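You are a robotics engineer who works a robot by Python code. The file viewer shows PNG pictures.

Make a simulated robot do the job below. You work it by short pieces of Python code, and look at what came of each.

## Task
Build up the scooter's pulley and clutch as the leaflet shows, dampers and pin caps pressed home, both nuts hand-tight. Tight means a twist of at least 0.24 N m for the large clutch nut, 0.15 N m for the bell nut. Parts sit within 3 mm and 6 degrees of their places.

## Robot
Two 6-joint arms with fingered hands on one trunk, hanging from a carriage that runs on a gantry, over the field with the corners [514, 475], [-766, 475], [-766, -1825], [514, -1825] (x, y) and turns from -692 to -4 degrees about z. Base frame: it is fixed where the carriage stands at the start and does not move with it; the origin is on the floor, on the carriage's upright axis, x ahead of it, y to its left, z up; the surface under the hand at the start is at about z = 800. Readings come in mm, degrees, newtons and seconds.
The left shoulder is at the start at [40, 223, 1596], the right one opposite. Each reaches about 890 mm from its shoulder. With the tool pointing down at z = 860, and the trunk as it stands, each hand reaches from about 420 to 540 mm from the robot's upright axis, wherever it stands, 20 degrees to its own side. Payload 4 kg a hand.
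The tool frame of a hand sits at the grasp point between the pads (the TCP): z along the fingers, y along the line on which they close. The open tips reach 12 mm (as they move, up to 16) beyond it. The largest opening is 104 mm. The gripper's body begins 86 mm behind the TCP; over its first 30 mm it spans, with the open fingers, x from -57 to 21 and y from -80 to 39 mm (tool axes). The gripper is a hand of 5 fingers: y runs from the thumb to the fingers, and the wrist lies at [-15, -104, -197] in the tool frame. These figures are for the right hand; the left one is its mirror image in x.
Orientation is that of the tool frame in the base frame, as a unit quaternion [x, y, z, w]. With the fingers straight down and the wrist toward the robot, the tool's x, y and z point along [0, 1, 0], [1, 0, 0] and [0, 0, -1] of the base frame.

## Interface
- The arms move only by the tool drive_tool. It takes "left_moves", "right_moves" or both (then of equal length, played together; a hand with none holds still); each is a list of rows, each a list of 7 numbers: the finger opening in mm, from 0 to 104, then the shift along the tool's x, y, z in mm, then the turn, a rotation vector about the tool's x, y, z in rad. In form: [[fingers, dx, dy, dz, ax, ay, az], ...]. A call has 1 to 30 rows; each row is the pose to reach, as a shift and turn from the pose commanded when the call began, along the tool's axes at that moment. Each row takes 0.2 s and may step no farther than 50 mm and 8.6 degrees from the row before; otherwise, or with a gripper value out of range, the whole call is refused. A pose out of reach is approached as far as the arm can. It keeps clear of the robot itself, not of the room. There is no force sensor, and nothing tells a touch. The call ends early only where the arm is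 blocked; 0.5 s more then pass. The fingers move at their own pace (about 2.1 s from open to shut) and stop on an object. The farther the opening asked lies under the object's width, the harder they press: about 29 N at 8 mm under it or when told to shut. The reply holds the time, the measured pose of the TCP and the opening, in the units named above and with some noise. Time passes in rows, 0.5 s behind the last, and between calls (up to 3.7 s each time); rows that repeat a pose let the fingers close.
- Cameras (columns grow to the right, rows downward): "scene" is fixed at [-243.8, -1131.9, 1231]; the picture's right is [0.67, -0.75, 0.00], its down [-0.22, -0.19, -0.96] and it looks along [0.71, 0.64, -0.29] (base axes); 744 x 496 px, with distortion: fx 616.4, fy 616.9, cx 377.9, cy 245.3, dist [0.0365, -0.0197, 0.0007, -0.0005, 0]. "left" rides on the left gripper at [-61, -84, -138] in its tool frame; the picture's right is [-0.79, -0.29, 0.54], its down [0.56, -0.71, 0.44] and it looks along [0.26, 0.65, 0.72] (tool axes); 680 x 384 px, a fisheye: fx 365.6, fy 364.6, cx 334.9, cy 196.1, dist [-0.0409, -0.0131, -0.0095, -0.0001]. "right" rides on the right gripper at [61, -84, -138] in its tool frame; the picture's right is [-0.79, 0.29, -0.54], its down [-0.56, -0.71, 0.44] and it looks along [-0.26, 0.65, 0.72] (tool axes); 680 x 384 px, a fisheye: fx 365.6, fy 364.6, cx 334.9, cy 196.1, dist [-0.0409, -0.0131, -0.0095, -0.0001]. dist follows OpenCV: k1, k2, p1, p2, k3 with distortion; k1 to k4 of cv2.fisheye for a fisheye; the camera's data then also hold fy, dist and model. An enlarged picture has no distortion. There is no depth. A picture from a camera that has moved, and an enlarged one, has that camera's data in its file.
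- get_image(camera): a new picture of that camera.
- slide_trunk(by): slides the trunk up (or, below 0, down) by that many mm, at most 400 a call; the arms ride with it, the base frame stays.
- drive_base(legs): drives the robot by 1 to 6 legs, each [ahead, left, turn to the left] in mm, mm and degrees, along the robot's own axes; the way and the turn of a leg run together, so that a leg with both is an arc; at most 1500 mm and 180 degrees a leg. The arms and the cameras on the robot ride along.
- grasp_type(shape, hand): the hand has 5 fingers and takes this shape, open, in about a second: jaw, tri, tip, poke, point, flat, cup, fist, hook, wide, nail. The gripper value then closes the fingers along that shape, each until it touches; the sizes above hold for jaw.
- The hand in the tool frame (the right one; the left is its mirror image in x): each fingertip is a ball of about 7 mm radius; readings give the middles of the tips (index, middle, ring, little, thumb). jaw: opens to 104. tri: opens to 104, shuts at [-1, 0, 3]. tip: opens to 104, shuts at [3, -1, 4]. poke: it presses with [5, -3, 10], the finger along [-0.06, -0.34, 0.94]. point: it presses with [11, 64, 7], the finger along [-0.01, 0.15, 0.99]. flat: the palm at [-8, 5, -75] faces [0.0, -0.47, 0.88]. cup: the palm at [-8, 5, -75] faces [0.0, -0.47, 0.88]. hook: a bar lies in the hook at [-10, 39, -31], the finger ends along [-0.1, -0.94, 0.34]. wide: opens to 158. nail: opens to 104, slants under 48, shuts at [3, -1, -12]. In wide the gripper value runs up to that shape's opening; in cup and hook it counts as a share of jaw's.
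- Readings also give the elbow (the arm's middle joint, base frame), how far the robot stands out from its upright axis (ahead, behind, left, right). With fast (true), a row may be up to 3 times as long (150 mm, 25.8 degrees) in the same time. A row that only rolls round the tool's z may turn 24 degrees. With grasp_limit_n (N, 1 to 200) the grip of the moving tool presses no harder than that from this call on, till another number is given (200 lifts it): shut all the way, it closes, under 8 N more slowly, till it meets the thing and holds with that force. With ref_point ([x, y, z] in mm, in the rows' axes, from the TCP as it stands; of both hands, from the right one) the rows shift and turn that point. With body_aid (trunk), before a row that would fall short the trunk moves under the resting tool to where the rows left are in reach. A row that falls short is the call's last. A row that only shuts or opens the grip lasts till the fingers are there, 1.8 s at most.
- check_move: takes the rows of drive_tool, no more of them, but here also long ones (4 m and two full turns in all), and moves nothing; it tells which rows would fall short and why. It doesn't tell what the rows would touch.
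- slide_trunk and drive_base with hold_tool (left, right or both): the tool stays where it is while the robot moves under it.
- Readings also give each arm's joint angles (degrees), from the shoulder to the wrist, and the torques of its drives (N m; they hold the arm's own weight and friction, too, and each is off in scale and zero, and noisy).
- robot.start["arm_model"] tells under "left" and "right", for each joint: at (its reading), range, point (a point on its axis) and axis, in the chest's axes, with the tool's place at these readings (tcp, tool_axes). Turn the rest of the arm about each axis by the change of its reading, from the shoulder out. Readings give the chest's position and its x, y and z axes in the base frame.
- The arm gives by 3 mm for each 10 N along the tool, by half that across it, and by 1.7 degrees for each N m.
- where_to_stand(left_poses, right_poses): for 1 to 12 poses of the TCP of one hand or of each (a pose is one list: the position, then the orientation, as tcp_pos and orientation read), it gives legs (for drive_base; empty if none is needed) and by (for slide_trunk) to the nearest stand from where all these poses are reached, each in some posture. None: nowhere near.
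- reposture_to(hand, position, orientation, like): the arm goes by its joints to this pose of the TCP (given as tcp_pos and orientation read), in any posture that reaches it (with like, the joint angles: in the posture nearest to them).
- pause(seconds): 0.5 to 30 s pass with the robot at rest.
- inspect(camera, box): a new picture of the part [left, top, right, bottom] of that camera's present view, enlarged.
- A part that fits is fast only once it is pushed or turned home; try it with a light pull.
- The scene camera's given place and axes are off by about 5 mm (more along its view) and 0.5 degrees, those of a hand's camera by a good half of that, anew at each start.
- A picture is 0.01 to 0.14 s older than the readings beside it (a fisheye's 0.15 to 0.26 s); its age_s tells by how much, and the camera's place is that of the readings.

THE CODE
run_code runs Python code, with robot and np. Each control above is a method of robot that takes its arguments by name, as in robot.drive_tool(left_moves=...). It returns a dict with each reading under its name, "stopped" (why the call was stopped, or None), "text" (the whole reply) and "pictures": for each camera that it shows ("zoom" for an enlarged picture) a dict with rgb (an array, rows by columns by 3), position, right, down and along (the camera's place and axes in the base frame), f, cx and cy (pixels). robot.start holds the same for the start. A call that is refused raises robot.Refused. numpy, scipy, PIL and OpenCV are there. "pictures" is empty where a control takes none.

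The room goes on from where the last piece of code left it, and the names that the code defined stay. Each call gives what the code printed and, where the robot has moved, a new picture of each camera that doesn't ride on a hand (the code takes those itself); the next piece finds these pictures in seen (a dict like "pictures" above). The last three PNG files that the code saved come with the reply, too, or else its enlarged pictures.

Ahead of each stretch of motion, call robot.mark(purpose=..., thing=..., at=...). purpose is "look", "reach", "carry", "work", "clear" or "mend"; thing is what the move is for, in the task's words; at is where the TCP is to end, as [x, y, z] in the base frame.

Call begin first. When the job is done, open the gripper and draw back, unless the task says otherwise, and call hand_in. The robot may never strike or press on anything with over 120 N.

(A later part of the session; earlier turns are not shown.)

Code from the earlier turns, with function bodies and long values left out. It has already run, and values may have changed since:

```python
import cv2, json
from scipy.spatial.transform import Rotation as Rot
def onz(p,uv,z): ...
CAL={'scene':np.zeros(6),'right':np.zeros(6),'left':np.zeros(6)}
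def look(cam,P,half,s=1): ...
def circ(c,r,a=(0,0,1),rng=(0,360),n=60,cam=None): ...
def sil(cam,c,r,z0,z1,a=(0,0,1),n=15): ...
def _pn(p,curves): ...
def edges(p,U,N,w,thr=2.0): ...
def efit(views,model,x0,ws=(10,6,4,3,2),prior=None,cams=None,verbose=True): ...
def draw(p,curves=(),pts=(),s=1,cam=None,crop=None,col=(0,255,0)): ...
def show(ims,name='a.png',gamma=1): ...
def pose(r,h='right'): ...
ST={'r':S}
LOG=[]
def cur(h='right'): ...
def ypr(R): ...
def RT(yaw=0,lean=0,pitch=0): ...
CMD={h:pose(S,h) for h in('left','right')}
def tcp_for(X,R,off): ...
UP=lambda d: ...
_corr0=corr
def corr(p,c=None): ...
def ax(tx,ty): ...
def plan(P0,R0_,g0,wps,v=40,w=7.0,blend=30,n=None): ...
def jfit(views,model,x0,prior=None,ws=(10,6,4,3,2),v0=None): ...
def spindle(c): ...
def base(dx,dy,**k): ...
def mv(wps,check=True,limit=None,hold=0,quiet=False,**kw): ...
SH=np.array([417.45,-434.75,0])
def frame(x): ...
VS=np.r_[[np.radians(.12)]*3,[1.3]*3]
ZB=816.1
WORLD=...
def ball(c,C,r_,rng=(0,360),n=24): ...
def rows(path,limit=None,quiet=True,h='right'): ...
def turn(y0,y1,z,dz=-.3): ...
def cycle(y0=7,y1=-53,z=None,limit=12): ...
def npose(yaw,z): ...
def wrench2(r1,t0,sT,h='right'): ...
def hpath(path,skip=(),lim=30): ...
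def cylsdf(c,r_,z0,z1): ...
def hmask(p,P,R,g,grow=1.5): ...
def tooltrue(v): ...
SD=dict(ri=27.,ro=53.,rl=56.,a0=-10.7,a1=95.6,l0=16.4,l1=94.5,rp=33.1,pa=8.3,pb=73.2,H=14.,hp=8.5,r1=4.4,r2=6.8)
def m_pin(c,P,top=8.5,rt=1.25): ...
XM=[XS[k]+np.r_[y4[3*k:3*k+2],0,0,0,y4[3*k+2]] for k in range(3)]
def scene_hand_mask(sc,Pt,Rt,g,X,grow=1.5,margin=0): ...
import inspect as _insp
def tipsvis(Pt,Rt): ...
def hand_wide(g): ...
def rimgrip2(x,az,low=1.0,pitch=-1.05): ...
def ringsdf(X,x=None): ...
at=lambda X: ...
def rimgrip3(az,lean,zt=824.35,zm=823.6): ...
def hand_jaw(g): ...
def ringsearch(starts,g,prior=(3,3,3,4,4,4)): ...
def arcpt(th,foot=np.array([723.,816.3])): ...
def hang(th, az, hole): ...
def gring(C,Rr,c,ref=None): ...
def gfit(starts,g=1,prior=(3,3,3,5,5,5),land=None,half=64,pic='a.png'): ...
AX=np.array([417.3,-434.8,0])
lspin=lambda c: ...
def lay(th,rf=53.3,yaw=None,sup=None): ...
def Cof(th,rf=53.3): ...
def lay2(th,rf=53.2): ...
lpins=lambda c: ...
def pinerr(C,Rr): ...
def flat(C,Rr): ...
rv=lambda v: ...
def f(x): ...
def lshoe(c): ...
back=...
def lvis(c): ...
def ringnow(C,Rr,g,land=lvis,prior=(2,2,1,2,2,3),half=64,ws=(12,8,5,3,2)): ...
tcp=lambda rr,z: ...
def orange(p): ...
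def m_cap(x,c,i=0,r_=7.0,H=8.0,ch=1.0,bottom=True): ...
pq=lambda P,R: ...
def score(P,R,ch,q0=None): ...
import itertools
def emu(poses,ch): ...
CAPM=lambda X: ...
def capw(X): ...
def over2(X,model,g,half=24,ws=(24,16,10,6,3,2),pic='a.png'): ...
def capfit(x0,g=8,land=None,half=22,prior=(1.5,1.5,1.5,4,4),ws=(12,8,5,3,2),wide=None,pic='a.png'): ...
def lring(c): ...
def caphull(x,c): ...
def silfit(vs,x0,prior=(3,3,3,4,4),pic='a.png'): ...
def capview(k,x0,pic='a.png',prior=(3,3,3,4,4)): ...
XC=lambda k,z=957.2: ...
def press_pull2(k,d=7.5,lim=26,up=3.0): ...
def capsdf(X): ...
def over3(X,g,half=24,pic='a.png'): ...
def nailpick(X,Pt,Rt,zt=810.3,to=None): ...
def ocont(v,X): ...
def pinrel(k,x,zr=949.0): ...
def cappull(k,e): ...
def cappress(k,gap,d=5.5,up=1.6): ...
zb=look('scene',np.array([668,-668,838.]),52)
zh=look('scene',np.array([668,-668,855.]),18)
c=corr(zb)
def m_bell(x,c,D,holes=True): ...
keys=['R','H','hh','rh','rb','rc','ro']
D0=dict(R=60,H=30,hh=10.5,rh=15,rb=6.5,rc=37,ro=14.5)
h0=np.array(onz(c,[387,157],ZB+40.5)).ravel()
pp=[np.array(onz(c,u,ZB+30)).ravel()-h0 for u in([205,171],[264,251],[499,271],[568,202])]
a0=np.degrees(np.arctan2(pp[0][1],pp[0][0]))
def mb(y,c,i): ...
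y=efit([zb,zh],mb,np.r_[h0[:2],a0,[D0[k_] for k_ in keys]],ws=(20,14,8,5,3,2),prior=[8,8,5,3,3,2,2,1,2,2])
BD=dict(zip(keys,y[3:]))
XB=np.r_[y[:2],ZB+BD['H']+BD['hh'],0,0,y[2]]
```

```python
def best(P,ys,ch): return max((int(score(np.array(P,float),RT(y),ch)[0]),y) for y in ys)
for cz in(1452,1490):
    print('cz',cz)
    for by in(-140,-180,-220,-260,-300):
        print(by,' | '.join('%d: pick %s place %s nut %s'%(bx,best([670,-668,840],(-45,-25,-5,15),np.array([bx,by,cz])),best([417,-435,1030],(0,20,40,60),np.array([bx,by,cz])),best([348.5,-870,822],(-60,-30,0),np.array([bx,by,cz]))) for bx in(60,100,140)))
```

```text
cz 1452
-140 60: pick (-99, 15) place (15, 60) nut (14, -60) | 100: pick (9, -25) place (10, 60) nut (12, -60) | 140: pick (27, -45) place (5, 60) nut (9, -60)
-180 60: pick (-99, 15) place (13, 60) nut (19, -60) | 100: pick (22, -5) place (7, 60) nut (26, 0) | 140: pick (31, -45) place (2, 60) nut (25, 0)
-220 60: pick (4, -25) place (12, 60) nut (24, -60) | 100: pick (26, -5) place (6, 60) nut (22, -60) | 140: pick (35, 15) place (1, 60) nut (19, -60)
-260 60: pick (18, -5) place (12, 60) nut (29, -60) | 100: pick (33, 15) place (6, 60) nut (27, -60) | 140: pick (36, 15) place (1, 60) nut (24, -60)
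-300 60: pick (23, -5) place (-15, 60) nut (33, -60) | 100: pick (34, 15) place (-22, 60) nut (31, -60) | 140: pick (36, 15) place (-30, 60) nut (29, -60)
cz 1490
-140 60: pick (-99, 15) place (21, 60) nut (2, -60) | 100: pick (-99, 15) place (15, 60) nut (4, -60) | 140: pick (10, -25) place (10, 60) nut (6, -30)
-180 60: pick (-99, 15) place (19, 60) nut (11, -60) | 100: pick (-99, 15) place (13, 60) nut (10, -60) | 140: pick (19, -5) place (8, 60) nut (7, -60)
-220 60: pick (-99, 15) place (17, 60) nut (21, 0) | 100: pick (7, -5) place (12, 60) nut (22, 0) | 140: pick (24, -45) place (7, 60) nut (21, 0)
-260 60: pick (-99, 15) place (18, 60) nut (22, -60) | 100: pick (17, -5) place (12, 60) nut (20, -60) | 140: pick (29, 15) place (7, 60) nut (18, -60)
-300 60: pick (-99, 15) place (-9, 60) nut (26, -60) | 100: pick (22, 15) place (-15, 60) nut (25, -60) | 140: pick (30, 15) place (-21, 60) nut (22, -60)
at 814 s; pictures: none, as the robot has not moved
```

```python
def yawrange(P,ch,m=3):
    out=[]
    for sg in(-1,1):
        s,q=score(P,RT(30),ch); y=30
        if s<m: return None
        while abs(y)<200:
            s,q2=score(P,RT(y+sg*10),ch,q0=q)
            if s<m: break
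            y+=sg*10; q=q2
        out.append(y)
    return out
for cz in(1452,):
    for by in(-100,-130,-160,-190):
        print(by,' | '.join('%d: place %s nut %s run %s'%(bx,best([417,-435,1030],(-20,0,20,40),np.array([bx,by,cz])),best([348.5,-870,808],(-62,-32,-2),np.array([bx,by,cz])),yawrange(np.array([417,-435,975.]),np.array([bx,by,cz]))) for bx in(-30,10,50)))
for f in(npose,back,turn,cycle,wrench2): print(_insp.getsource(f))
```

```text
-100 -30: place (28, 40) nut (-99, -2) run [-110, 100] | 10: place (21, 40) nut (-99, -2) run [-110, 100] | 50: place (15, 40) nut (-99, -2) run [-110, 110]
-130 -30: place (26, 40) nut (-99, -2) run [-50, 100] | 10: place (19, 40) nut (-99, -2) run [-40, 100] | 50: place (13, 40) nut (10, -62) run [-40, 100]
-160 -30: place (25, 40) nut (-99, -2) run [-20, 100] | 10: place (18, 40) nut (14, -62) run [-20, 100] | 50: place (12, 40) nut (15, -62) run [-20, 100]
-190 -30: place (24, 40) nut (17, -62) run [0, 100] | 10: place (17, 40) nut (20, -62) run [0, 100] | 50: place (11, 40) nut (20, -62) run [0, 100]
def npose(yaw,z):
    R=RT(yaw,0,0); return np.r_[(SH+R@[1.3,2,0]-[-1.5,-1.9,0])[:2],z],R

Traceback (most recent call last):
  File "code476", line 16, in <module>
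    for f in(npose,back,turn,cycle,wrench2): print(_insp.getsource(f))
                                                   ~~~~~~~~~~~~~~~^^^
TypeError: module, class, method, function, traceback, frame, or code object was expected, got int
at 814 s; pictures: none, as the robot has not moved
```

```python
def bellsdf(x):
    f1=cylsdf(x[:2],61.5,x[2]-42.3,x[2]-11.4); f2=cylsdf(x[:2],14.7,x[2]-12,x[2]); return lambda X:np.minimum(f1(X),f2(X))
WORLD['bell']=bellsdf(XB)
P,R=CMD['right']; R1=RT(10); OFF=np.array([-2.7,1.5,.7]); NB=np.array([4.0,-1.8,0]); Ph=tcp_for(np.r_[XB[:2],856.],R1,NB)-OFF
wps=[(P+np.array([-2,-2,13]),R,25,12),(P+np.array([-12,-32,17]),RT(71),30,25),(np.array([392,-525,964.]),RT(70),38,40),(np.array([590,-630,915.]),RT(25),42,45),(Ph+UP(18),R1,42,35),(Ph,R1,42,15)]
path=plan(P,R,23,wps,blend=30,w=8); print(len(path),hpath([(p+OFF,r_,g) for p,r_,g in path],lim=12))
robot.mark(purpose='reach',thing='bell',at=[float(v) for v in Ph+UP(-14)])
r=mv(wps,blend=30,w=8,limit=200)
def bellfit(x0,g,prior=(.01,.01,.01,.01,.01,.01),land=None,half=62,wide=72,ws=(14,10,6,4,3,2),pic='a.png'):
    x0=np.array(x0,float); sc=look('scene',x0[:3]+UP(-25),half); b=look('right',x0[:3]+UP(-18),wide); b['vp']=np.zeros(6); P,R=cur()
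    b['mask']=hmask(b,P,R,g,1); sc['mask']=scene_hand_mask(sc,P+OFF,R,g,x0[:3],2,40)
    mdl=lambda x,c,i:m_bell(x,c,BD)+(land(c) if land else [])
    x=jfit([sc,b],mdl,x0,prior=prior,ws=ws); Pt,Rt=tooltrue(b); C,A,pt=frame(x)
    print('true',Pt,'true-cmd',Pt-CMD['right'][0],'hub top in tool',Rt.T@(C-Pt),'axis in tool',Rt.T@A)
    TT=tipsvis(Pt,Rt); show([draw(v,mdl(x,corr(v),i)+[ball(corr(v),TT[0],7),ball(corr(v),TT[4],7.6)]) for i,v in enumerate((sc,b))],pic,.6); return x,Pt,Rt
x,Pt,Rt=bellfit(XB,42,prior=(1,1,.3,.1,.1,1))
z=look('scene',AX+UP(950),48); show(z,'b.png',.8)
```

```text
17 {'spindle': 10.4, 'bell': 10.1, 'plate': 11.6, 'pins': 11.6, 'ring': 9.5, 'cap0': 6.8}
t=817.9  [ 672.9 -672.3  856.5] ypr [10.07  0.32 -0.03] | -cmd [-2.    1.22  1.2 ] [0.32 0.03 0.07] w 40.1 q [  0  23   0  82  35 -46 -19] cz 1452.0
fit [ 669.5  -668.47  858.52   -0.01    0.03   99.01    0.     -0.      0.      2.77   -1.72    0.33] ['82% in, med 0.15', '59% in, med 0.28']
true [ 672.45 -672.92  859.04] true-cmd [-2.45  0.6   3.74] hub top in tool [ 4.88 -2.13  0.55] axis in tool [ 0.01 -0.   -1.  ]
at 818 s; pictures: scene, a.png, b.png
```

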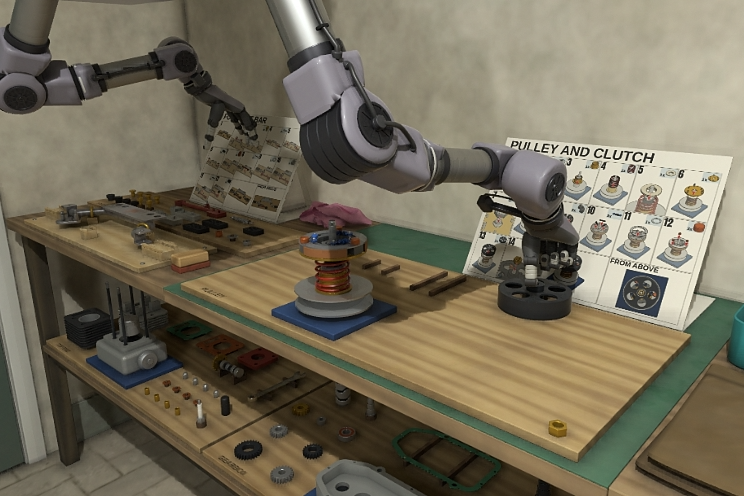

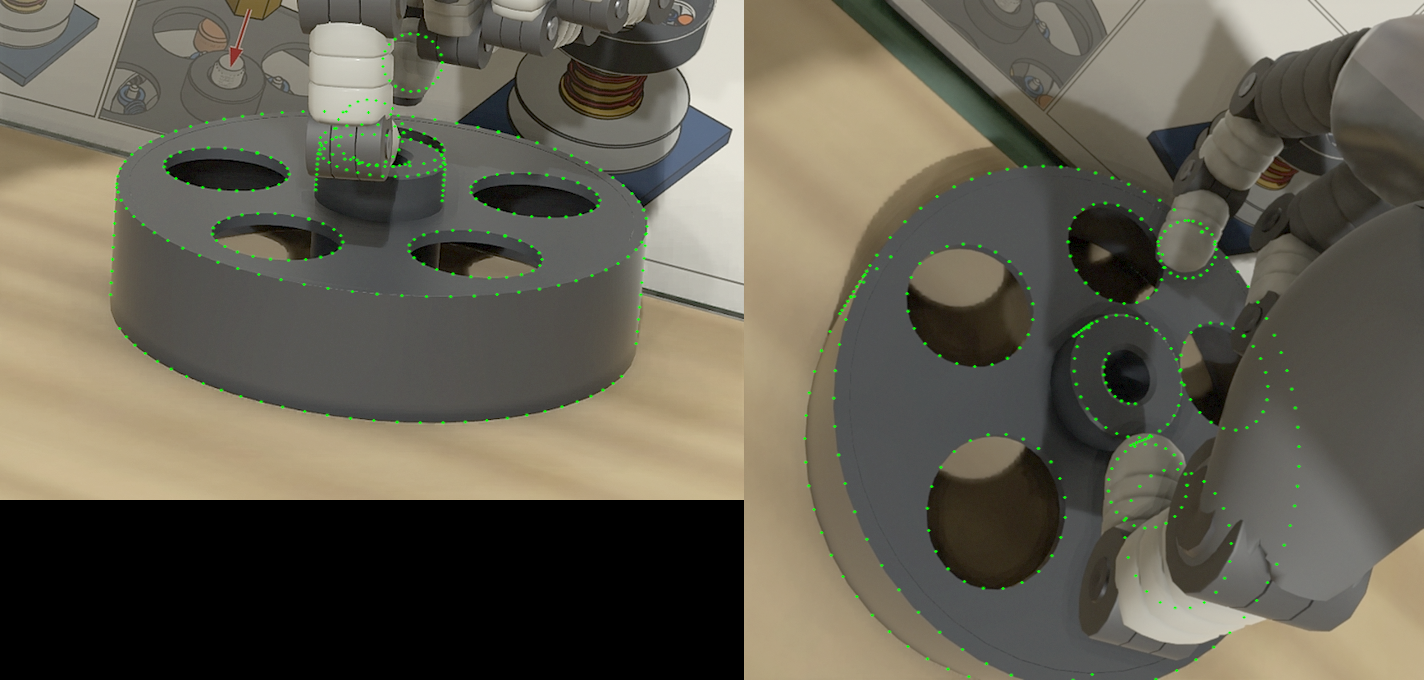

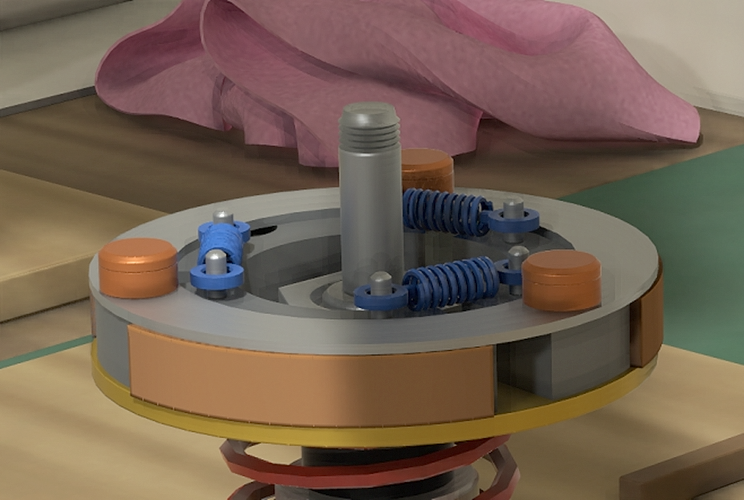

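```python
XB[:2]=x[:2]; P,R=CMD['right']; P1=P+R@np.array([.5,0,15.6])
r=rows([(P+(P1-P)*s,R,g) for s,g in((.35,41),(.7,39),(.96,38),(1,38))],limit=200,quiet=False); print(r['right_joint torques'],np.array(r['right_fingertips'])[[0,4]].ravel())
z=look('scene',XB[:3]+UP(-4),22); b=look('right',XB[:3]+UP(-5),34); show([z,b],'a.png',.55)
```

```text
t=818.9  [ 672.9 -670.8  840.1] ypr [10.07  0.32 -0.03] | -cmd [-1.91  2.23  0.4 ] [0.32 0.03 0.07] w 37.8 q [  1  22   0  78  35 -44 -21] cz 1452.0
[9.47, 7.69, 0.02, 7.33, -0.81, 0.52, -0.06] [  8.2  25.1 -12.   -0.2 -25.9 -13.5]
at 819 s; pictures: scene, a.png
```

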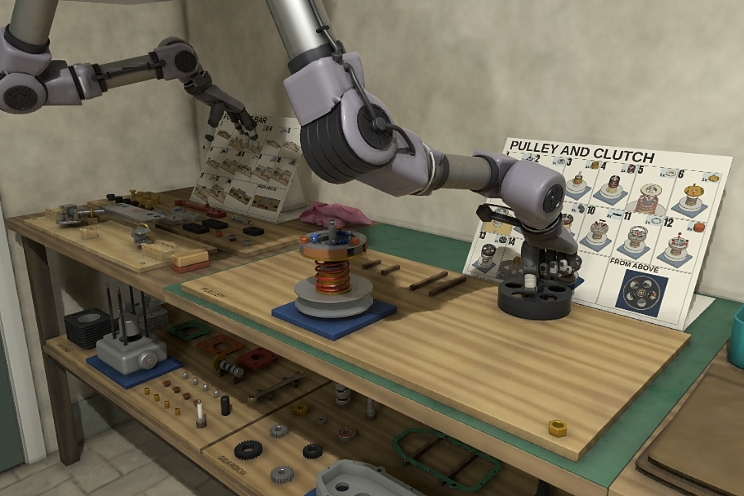

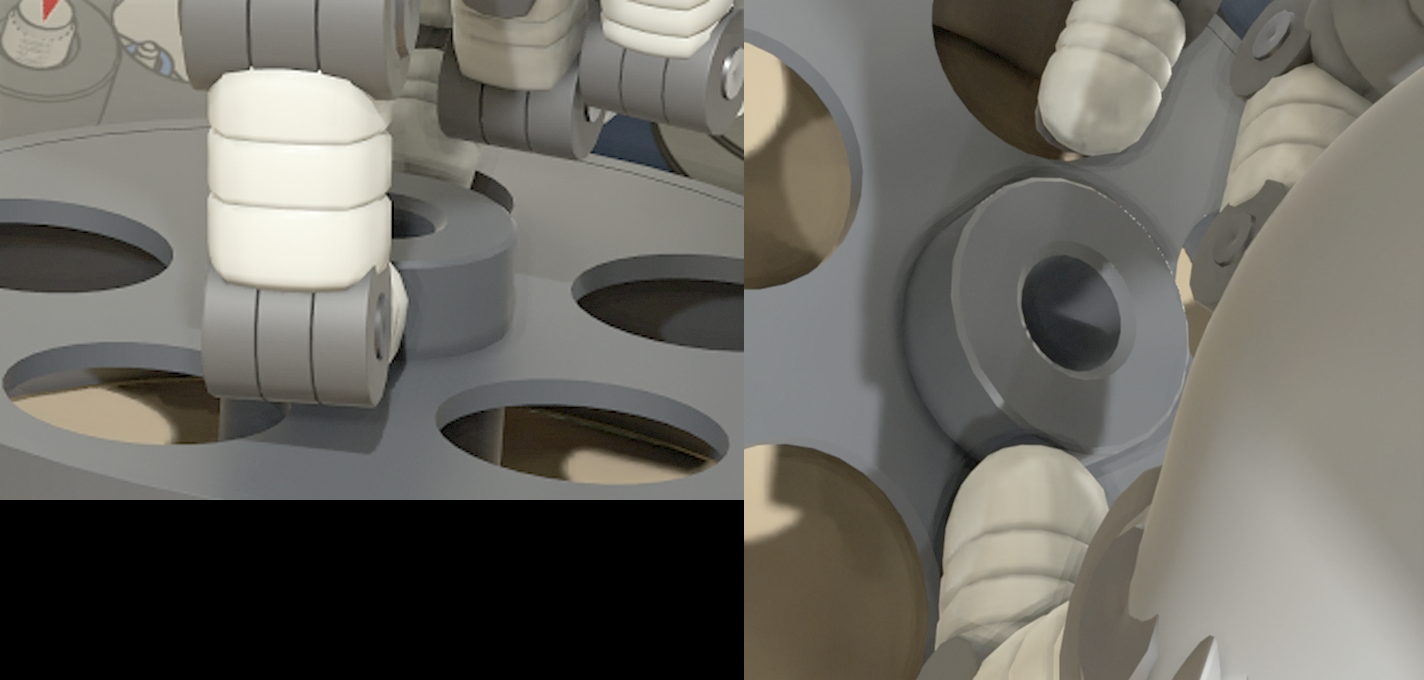

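```python
P,R=CMD['right']; P=P+UP(.3)
robot.mark(purpose='carry',thing='bell',at=[float(SH[0]),float(SH[1]),957.])
r=rows([(P,R,33),(P,R,0)],limit=26,quiet=False); print(r['right_joint torques'],np.array(r['right_fingertips'])[[0,4]].ravel())
b0=look('right',XB[:3]+UP(-5),30)
r=rows([(P+UP(e),R,0) for e in(4,11,17)],limit=26,quiet=False); print(r['right_joint torques'],np.array(r['right_fingertips'])[[0,4]].ravel())
b1=look('right',XB[:3]+UP(10),30); show([b0,b1],'b.png',.55)
OFF=np.array([-2.5,1,1.5]); x,Pt,Rt=bellfit(XB+[0,0,13,0,0,0],24,prior=(2,2,3,3,3,3),ws=(20,14,10,6,4,3,2))
```

```text
t=820.0  [ 672.1 -671.   839.6] ypr [ 9.98  0.16 -0.01] | -cmd [-2.71  2.03 -0.4 ] [ 0.16  0.01 -0.02] w 25.1 q [  1  22   0  78  35 -44 -21] cz 1452.0
[9.95, 8.34, -0.08, 7.31, -0.77, 0.79, -0.16] [  8.4  18.6 -13.1   0.4 -19.  -13.5]
t=821.7  [ 672.3 -672.2  857.9] ypr [ 9.98 -0.09 -0.07] | -cmd [-2.51  0.83  0.9 ] [-0.07 -0.09 -0.02] w 22.5 q [ -1  23   0  82  34 -46 -18] cz 1452.0
[12.8, 8.37, -0.09, 8.83, -0.98, 1.09, -0.06] [  8.   18.6 -12.5  -1.5 -19.6 -13.1]
fit [ 671.23 -669.09  874.71    0.64    2.14  103.19   -0.      0.     -0.      0.73   -0.14    0.84] ['74% in, med 0.15', '56% in, med 0.25']
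true [ 670.96 -672.3   858.23] true-cmd [-3.86  0.73  1.23] hub top in tool [  3.07   0.82 -16.49] axis in tool [ 0.03  0.02 -1.  ]
at 822 s; pictures: scene, b.png, a.png
```

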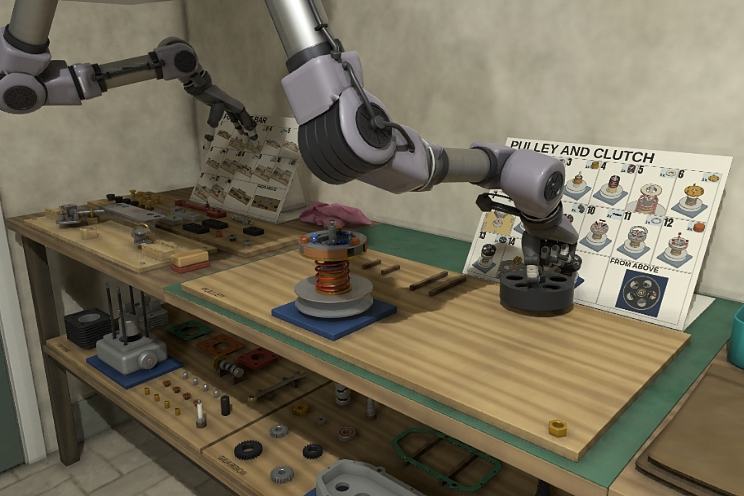

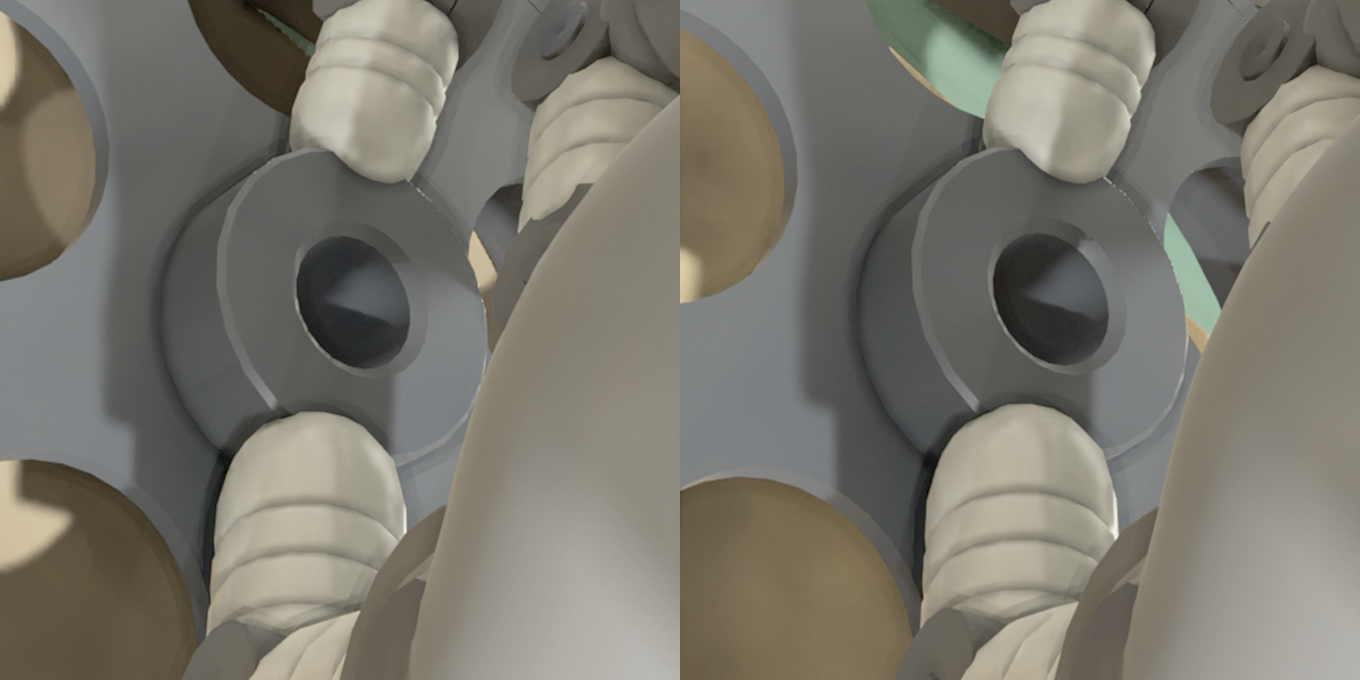

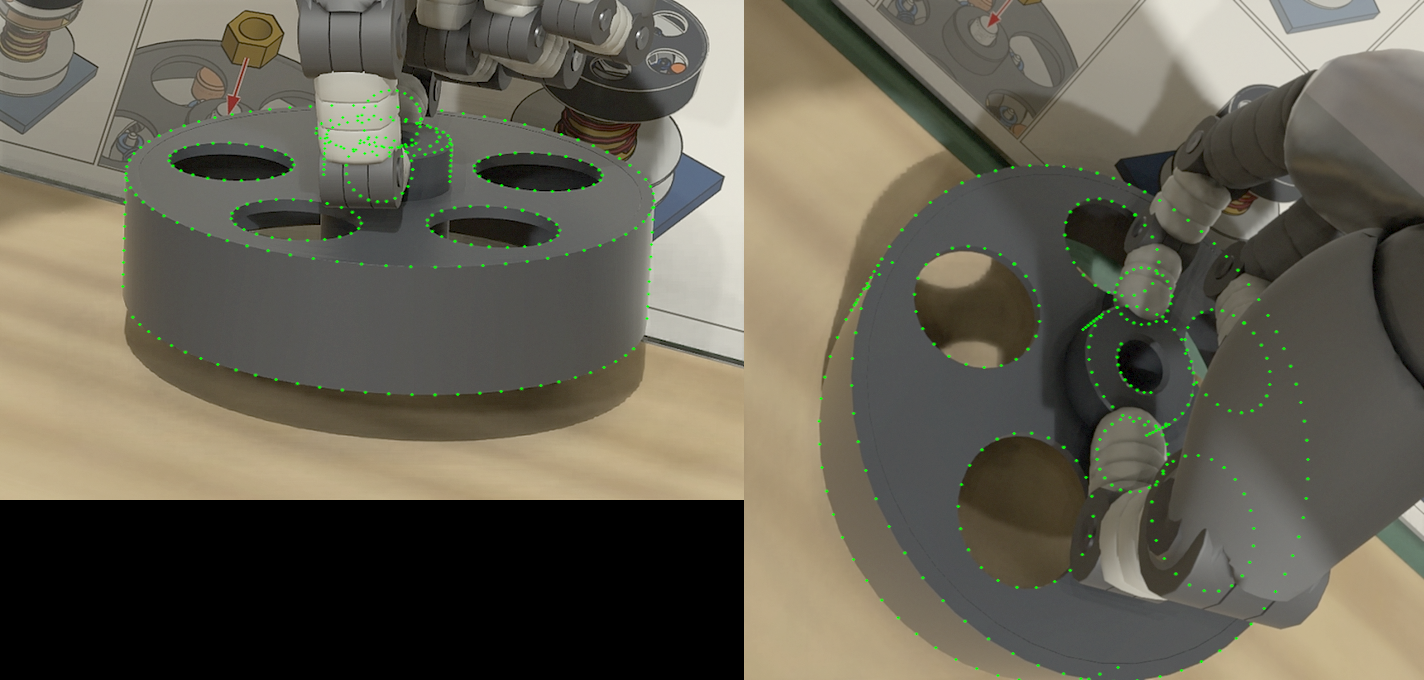

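```python
BT=Rt.T@(x[:3]-Pt); BA=Rt.T@ax(*x[3:5]); bang=x[5]-10
P,R=CMD['right']; R1=RT(22); OFF=np.array([-3,1.3,1.]); bx,by=ST['r']['robot x, y, heading'][:2]; db=np.array([30-bx,-160-by,0])
Ph=tcp_for(np.r_[SH[:2],1022+16.],R1,BT-BA*30*np.array([1,1,0]))-OFF
wps=[(P+np.array([-6,10,50]),R,0,30),(Ph-db,R1,0,40)]
print(Ph,Ph-db,score(Ph,R1,np.array([28,-157,1452]))[0],score(Ph+UP(-70),R1,np.array([28,-157,1452]))[0])
r=mv(wps,blend=40,limit=26); print(r['right_joint torques'],np.array(r['right_fingertips'])[[0,4]].ravel())
P,R=CMD['right']; A=R@BA; x,Pt,Rt=bellfit(np.r_[P+OFF+R@BT+UP(-1),np.degrees(A[:2]),bang+22+2],24,prior=(3,3,3,3,3,5),ws=(24,16,10,6,4,3,2))
```

```text
[ 420.97 -438.12 1020.51] [ 604.37 -538.42 1020.51] 15.464453180338808 26.2344971773572
t=824.1  [ 601.7 -537.3 1023.1] ypr [21.92 -0.25 -0.03] | -cmd [-2.67  1.12  2.59] [-0.22 -0.13 -0.08] w 22.4 q [-12  16   0 129  24 -78 -10] cz 1452.0
[8.27, 5.53, 0.13, 9.83, -0.84, 1.2, -0.03] [  8.4  16.6 -12.2  -0.1 -19.  -13.1]
fit [ 600.96 -534.14 1038.04    0.39    2.53  115.5     0.      0.     -0.      1.55   -0.74    1.18] ['79% in, med 0.14', '53% in, med 0.40']
true [ 601.32 -537.54 1022.02] true-cmd [-3.05  0.88  1.51] hub top in tool [  3.24   0.88 -16.04] axis in tool [ 0.04  0.02 -1.  ]
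at 824 s; pictures: scene, a.png
```

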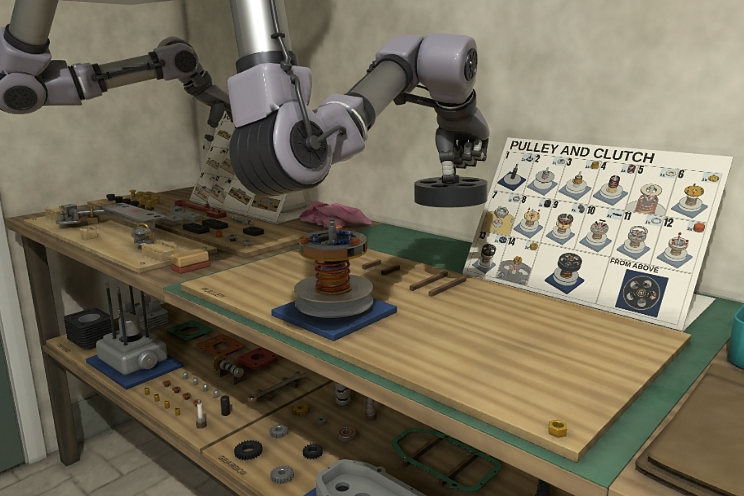

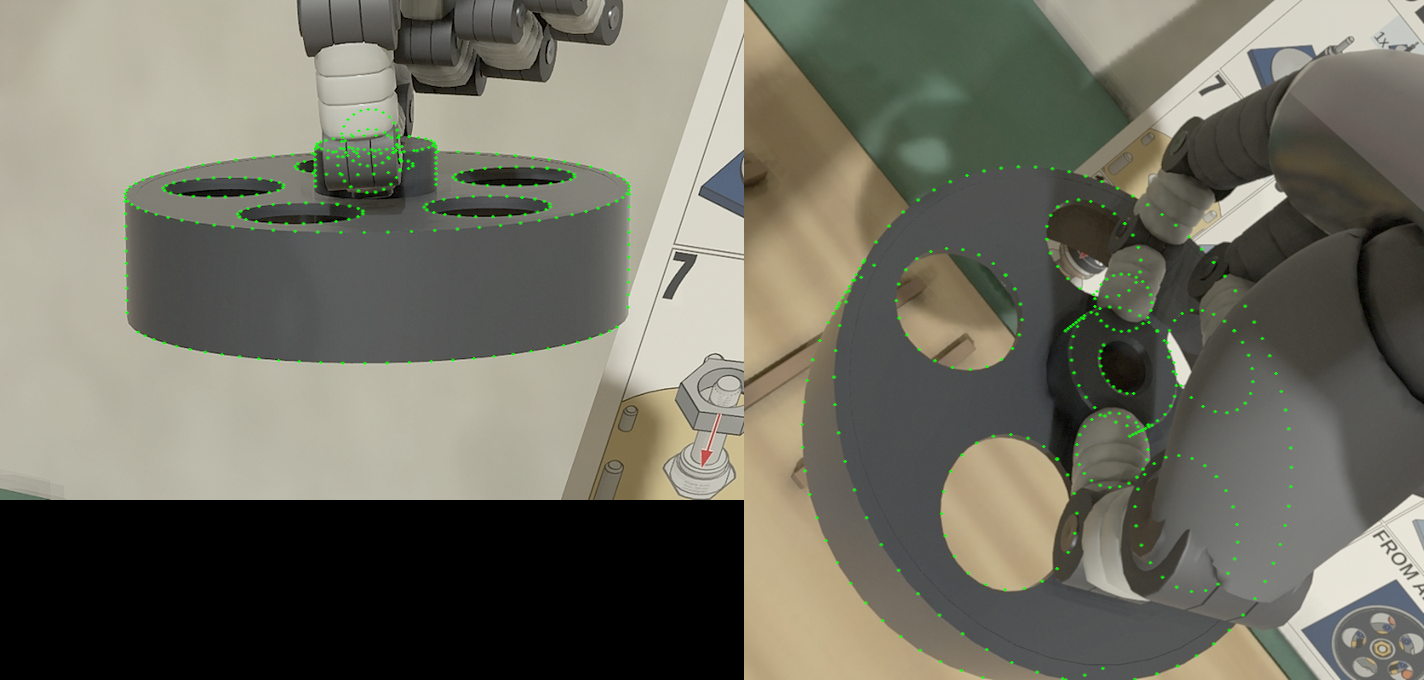

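```python
BT=Rt.T@(x[:3]-Pt); BA=Rt.T@ax(*x[3:5]); bang=x[5]-22; OFF=Pt-P
r=base(db[0],db[1]); print(np.array(r['right_fingertips'])[[0,4]].ravel())
def lbell(c):
    if np.linalg.norm(c['position']-SH-UP(950))>500: return []
    e=c['position']-AX; a0=np.degrees(np.arctan2(e[1],e[0])); arc=lambda r_,z,w,n:np.array([AX+[r_*np.cos(t),r_*np.sin(t),z] for t in np.radians(round(a0/10)*10+np.linspace(-w,w,n))])
    return [arc(54.8,948.7,70,40)]
P,R=CMD['right']; A=R@BA; x,Pt,Rt=bellfit(np.r_[P+OFF+R@BT+UP(-.5),np.degrees(A[:2]),bang+22],24,prior=(3,3,3,3,3,5),ws=(24,16,10,6,4,3,2),wide=90)
C,A,pt=frame(x); print('bore mouth off',(C-30*A-SH)[:2],'rim off',(C-42.3*A-AX)[:2],'rim z',(C-42.3*A)[2])
```

```text
base [ 213.4 -260.3   -0.2] -> [  29.  -157.    -0.4]
t=826.0  [ 419.9 -435.7 1021. ] ypr [21.92 -0.09 -0.06] | -cmd [-0.03 -0.29  0.25] [-0.03 -0.05 -0.04] w 22.5 q [-12  16   0 129  24 -78 -10] cz 1451.8
[  8.4  16.6 -12.2  -0.1 -19.  -13.1]
fit [ 418.17 -433.   1037.82    0.25    1.49  113.82   -0.      0.      0.      1.92   -1.17    0.8 ] ['72% in, med 0.15', '56% in, med 0.31']
true [ 418.85 -436.67 1021.83] true-cmd [-1.09 -1.26  1.08] hub top in tool [  3.63   0.69 -15.99] axis in tool [ 0.02  0.01 -1.  ]
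bore mouth off [0.59 0.97] rim off [0.68 0.7 ] rim z 995.5297278029578
at 826 s; pictures: scene, a.png
```

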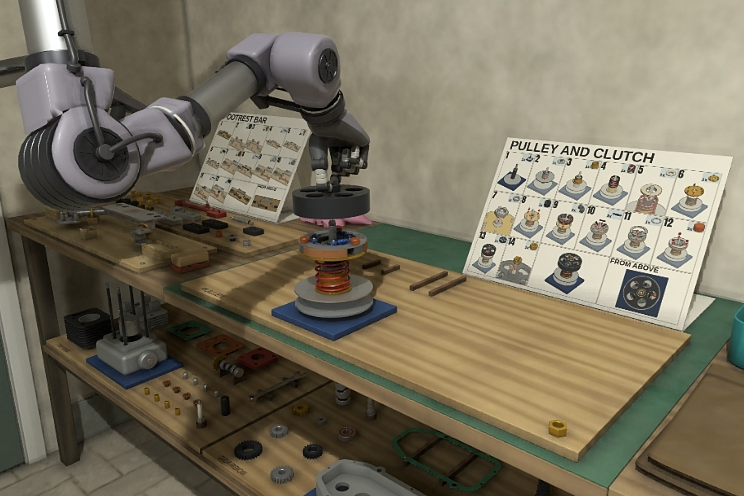

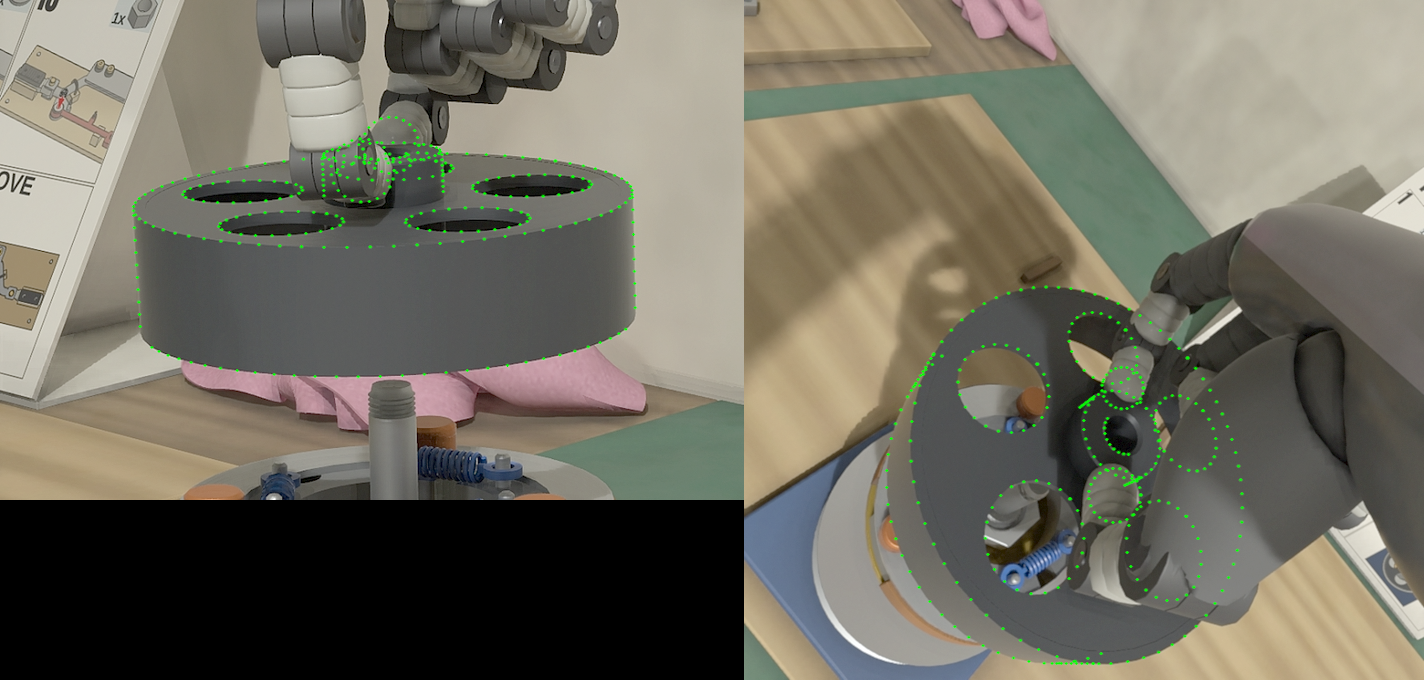

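```python
def visible(Y,c,x):
    C,A,pt=frame(x); O=c['position']; ok=np.ones(len(Y),bool); Hc=np.array([pt(BD['rc'],72*j) for j in range(5)])
    for s in np.linspace(0,1,260)[2:]:
        Z=Y+(O-Y)*s; h=(Z-C)@A; Q=Z-np.outer(h,A); r_=np.linalg.norm(Q-C,axis=1); dh=np.linalg.norm(Q[:,None]-Hc[None],axis=2).min(1)
        ok&=~(((h<-10.5)&(h>-43)&(r_>57.5)&(r_<62.3))|((h<-10.5)&(h>-15.5)&(r_<62)&(dh>13.8))|((h<.5)&(h>-33)&(r_<15.5)))
    return ok
def landb(x,c0):
    o=spindle(c0)+sil(c0,SH,6,946,968,n=20)+[circ(np.r_[AX[:2],948.7],54.8,n=150)]
    for j in range(3):
        o+=m_cap(XC(j,956.8),c0,r_=7.47,H=8.1); pt=frame(XM[j])[2]
        for a in(SD['pa'],SD['pb']): o+=m_pin(c0,pt(SD['rp'],a))
    out=[]
    for cv in o:
        ok=visible(np.array(cv),c0,x); idx=np.where(ok)[0]
        for seg_ in np.split(idx,np.where(np.diff(idx)>1)[0]+1):
            if len(seg_)>=3: out.append(np.array(cv)[seg_])
    return out
def bellfit2(x0,prior=(2,2,2,2,2,3),ws=(12,8,5,3,2)):
    x0=np.array(x0,float); sc=look('scene',x0[:3]+UP(-38),66); b=look('right',x0[:3]+UP(-30),78); b['vp']=np.zeros(6); P,R=cur()
    b['mask']=hmask(b,P,R,24,1); sc['mask']=scene_hand_mask(sc,P+OFF,R,24,x0[:3],2,40); L=[[],landb(x0,corr(b))]
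    mdl=lambda x,c,i:m_bell(x,c,BD)+L[i]*2
    x=jfit([sc,b],mdl,x0,prior=prior,ws=ws); Pt,Rt=tooltrue(b); C,A,pt=frame(x)
    print('true-cmd',Pt-CMD['right'][0],'hub top in tool',Rt.T@(C-Pt),'axis in tool',Rt.T@A,'\n bore mouth off',(C-30*A-SH)[:2],'rim off',(C-42.3*A-AX)[:2],'rim z %.1f'%(C-42.3*A)[2])
    show([draw(v,mdl(x,corr(v),i)) for i,v in enumerate((sc,b))],'a.png',.6); return x,Pt,Rt
x,Pt,Rt=bellfit2(x)
```

```text
fit [ 417.2  -433.87 1038.09    0.31    1.52  113.87   -0.     -0.01    0.01    4.67   -0.04    0.1 ] ['72% in, med 0.17', '42% in, med 0.74']
true-cmd [-2.18 -1.97  1.04] hub top in tool [  3.69   0.64 -16.26] axis in tool [ 0.04  0.   -1.  ] 
 bore mouth off [-0.41  0.09] rim off [-0.33 -0.19] rim z 995.8
at 826 s; pictures: a.png
```

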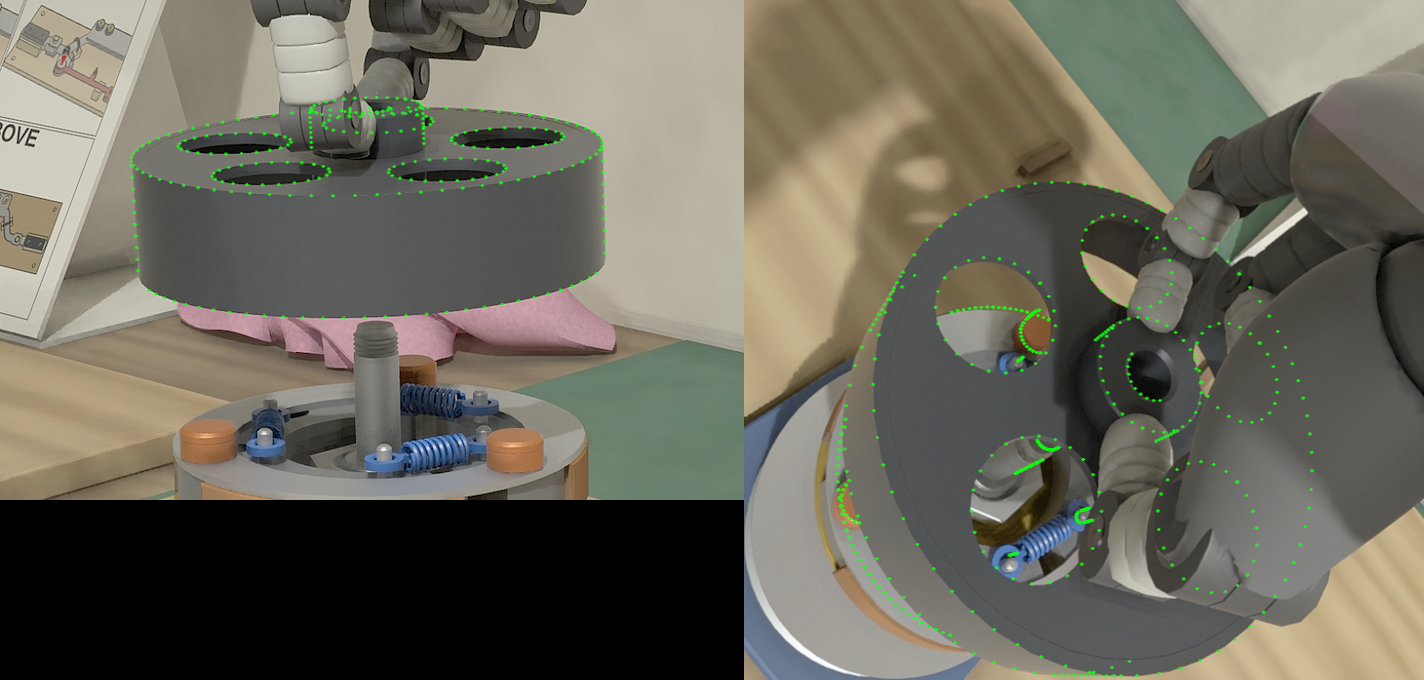

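```python
b=look('right',x[:3]+UP(-45),70); b['vp']=np.zeros(6); P,R=cur(); b['mask']=hmask(b,P,R,24,1); L=landb(x,corr(b))
jfit([b],lambda y,c,i:L,[0.],ws=(14,10,6,4,3,2)); print(VS)
sc=look('scene',x[:3]+UP(-38),66); sc['mask']=scene_hand_mask(sc,P+OFF,R,24,x[:3],2,40)
xh=efit([b],lambda y,c,i:m_bell(y,c,BD),x,prior=(3,3,3,3,3,3),ws=(14,10,6,4,3,2)); xs=efit([sc],lambda y,c,i:m_bell(y,c,BD),x,prior=(3,3,3,3,3,3),ws=(6,4,3,2))
for y in(xh,xs):
    C,A,pt=frame(y); print('mouth off',(C-30*A-SH)[:2],'z',C[2])
I=draw(b,L+m_bell(xh,corr(b),BD)); I=I['rgb'] if isinstance(I,dict) else I; show(cv2.resize(I,None,fx=1.7,fy=1.7,interpolation=cv2.INTER_CUBIC),'a.png',.6)
```

```text
fit [ 0.   -0.    0.    0.   -0.67  0.08 -1.87] ['33% in, med 0.68']
[0.01 0.01 0.01 2.   2.   2.  ]
fit [ 415.91 -431.93 1039.9     3.1     3.17  114.86] ['25% in, med 0.63']
fit [ 418.29 -432.93 1037.78    0.26    1.49  113.77] ['73% in, med 0.13']
mouth off [-3.15  1.17] z 1039.898016248481
mouth off [0.7  1.04] z 1037.7817344706182
at 826 s; pictures: a.png
```

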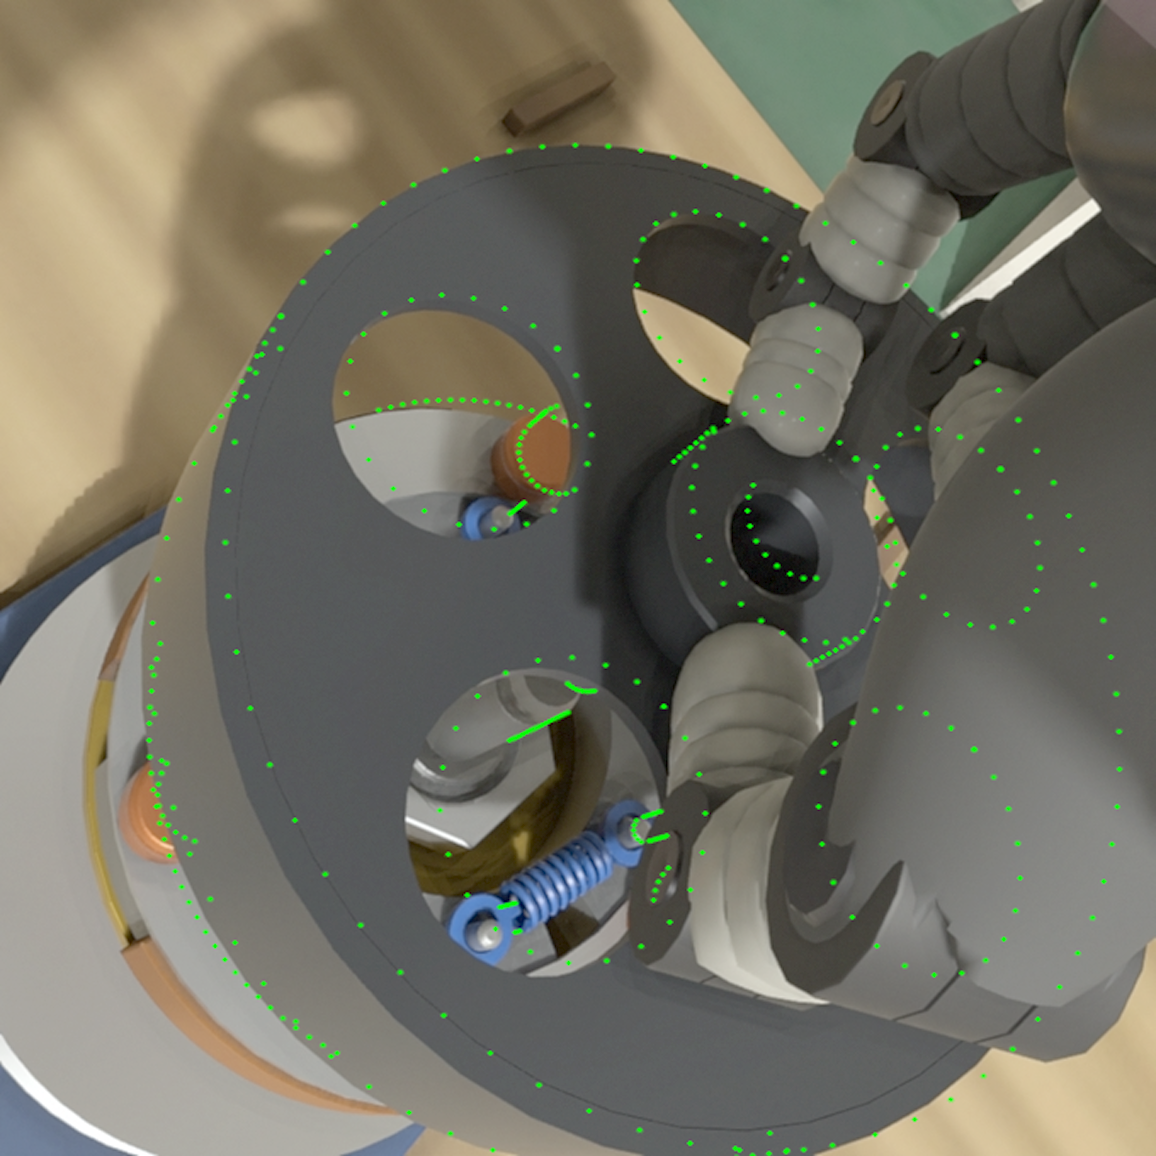

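```python
def bellrel(x0,pic='a.png'):
    x0=np.array(x0,float); sc=look('scene',x0[:3]+UP(-38),66); b=look('right',x0[:3]+UP(-40),74); b['vp']=np.zeros(6); P,R=cur()
    b['mask']=hmask(b,P,R,24,1); sc['mask']=scene_hand_mask(sc,P+OFF,R,24,x0[:3],2,40)
    xs=efit([sc],lambda y,c,i:m_bell(y,c,BD),x0,prior=(3,3,3,3,3,3),ws=(14,10,6,4,3,2),verbose=False)
    # coarse image shift for the hand view
    best_=None
    for v in itertools.product((-3,0,3),(-3,0,3),(0,)):
        b['vp']=np.zeros(6); base_={k:b[k] for k in b if k not in('rgb','sm','mask','vp')}
        y=efit([b],lambda y,c,i:m_bell(xs,c,BD),np.r_[0,0,0,v],(10,6,3),np.array(VS)*2,lambda y,i:_corr0(base_,CAL['right']+y),verbose=False); c=_corr0(base_,CAL['right']+y)
        U,N=_pn(c,m_bell(xs,c,BD)); E,ok=edges(b,U,N,2); q=np.mean(ok&(abs(((U-E)*N).sum(1))<1))
        if best_ is None or q>best_[0]: best_=(q,y)
    x=jfit([sc,b],lambda y,c,i:m_bell(y,c,BD),xs,prior=(2,2,2,2,2,2),ws=(4,3,2),v0=best_[1]); c=corr(b); L=landb(x,c)
    res=[]
    for v in itertools.product((-3,0,3),(-3,0,3)):
        d=efit([b],lambda d,c,i:[cv+np.r_[d,0] for cv in L],v,ws=(6,4,3,2),prior=(5,5),verbose=False); U,N=_pn(c,[cv+np.r_[d,0] for cv in L]); E,ok=edges(b,U,N,2); res.append((round(np.mean(ok&(abs(((U-E)*N).sum(1))<1)),2),*d.round(2)))
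    res.sort(reverse=True); print(res[:4]); d=np.array(res[0][1:]); C,A,pt=frame(x); Cs,As,_=frame(xs)
    print('scene: mouth off',(Cs-30*As-SH)[:2],'| hand: mouth off',(C-30*A-SH)[:2]-d,'rim z %.1f'%(C-42.3*A)[2])
    I=draw(b,[cv+np.r_[d,0] for cv in L]+m_bell(x,c,BD)); I=I['rgb'] if isinstance(I,dict) else I; show(cv2.resize(I,None,fx=1.5,fy=1.5,interpolation=cv2.INTER_CUBIC),pic,.6); return x,d
x,d=bellrel(x)
```

```text
fit [ 418.4  -432.81 1037.75    0.26    1.48  113.77   -0.     -0.      0.      2.33   -1.49    1.1 ] ['73% in, med 0.12', '55% in, med 0.35']
[(np.float64(0.74), np.float64(-1.23), np.float64(1.28)), (np.float64(0.73), np.float64(-1.23), np.float64(1.27)), (np.float64(0.36), np.float64(-3.0), np.float64(1.93)), (np.float64(0.34), np.float64(-3.36), np.float64(0.98))]
scene: mouth off [0.7  1.04] | hand: mouth off [ 2.05 -0.12] rim z 995.5
at 826 s; pictures: a.png
```

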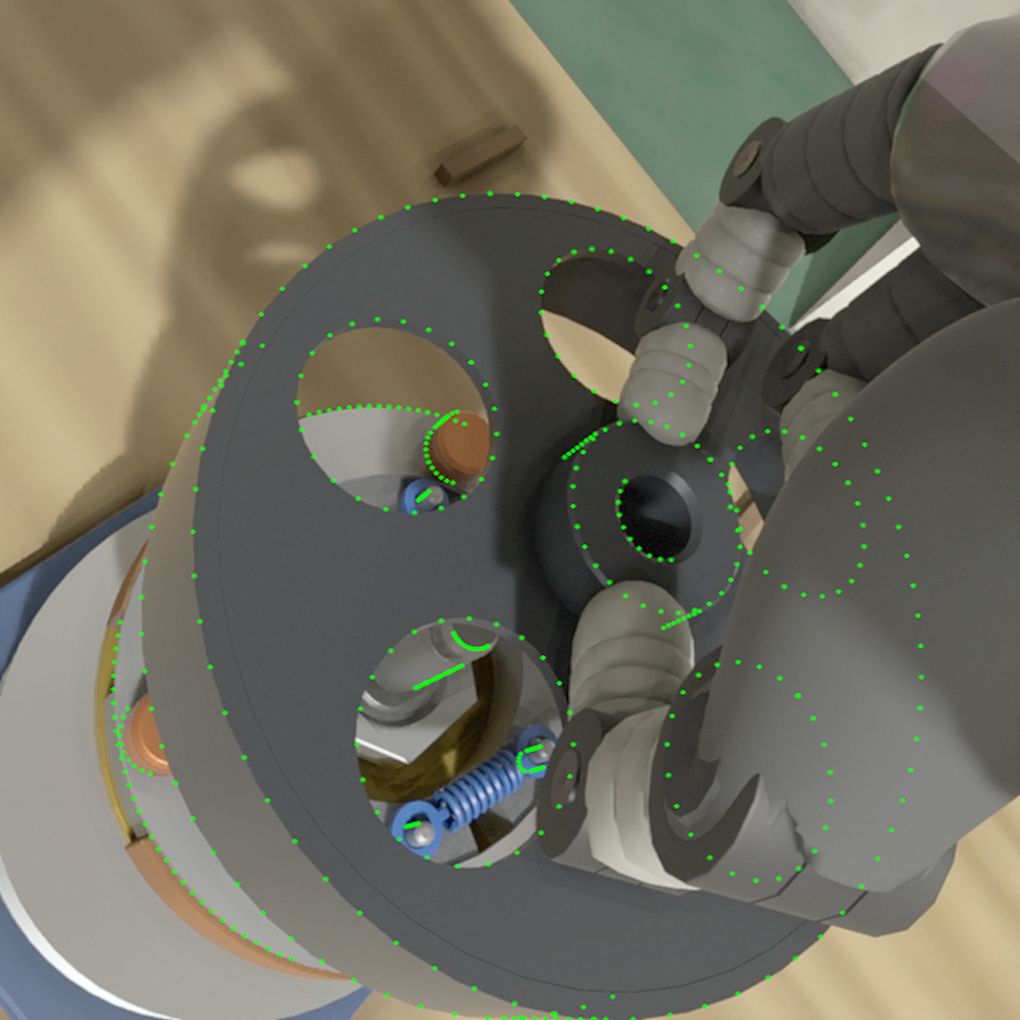

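```python
P,R=CMD['right']; C,A,pt=frame(x); M=C-30*A-OFF
Q=Rot.from_rotvec(np.cross(A,[0,0,1.])*.85).as_matrix(); R1=Q@R; P1=M+Q@(P-M)+np.array([-.4,-.7,-25])
r=mv([(P1,R1,0,14)],limit=26); print(r['right_joint torques'])
x,d=bellrel(np.r_[SH[:2],x[2]-25,0.05,.2,x[5]])
```

```text
t=827.0  [ 419.3 -438.   996.2] ypr [22.01  0.86 -0.25] | -cmd [-0.18 -1.57  0.47] [-0.34  0.35  0.06] w 22.5 q [-14  16   0 125  26 -73 -12] cz 1451.8
[8.01, 5.3, -0.2, 9.6, -0.8, 1.29, -0.03]
fit [ 417.21 -434.41 1013.04    0.19    0.36  113.99   -0.     -0.     -0.      1.18   -0.54    0.48] ['70% in, med 0.13', '55% in, med 0.30']
[(np.float64(0.5), np.float64(0.41), np.float64(-0.02)), (np.float64(0.35), np.float64(2.48), np.float64(-0.14)), (np.float64(0.34), np.float64(-3.58), np.float64(-2.76)), (np.float64(0.32), np.float64(3.37), np.float64(2.81))]
scene: mouth off [-0.34  0.15] | hand: mouth off [-0.75  0.17] rim z 970.7
at 827 s; pictures: scene, a.png
```

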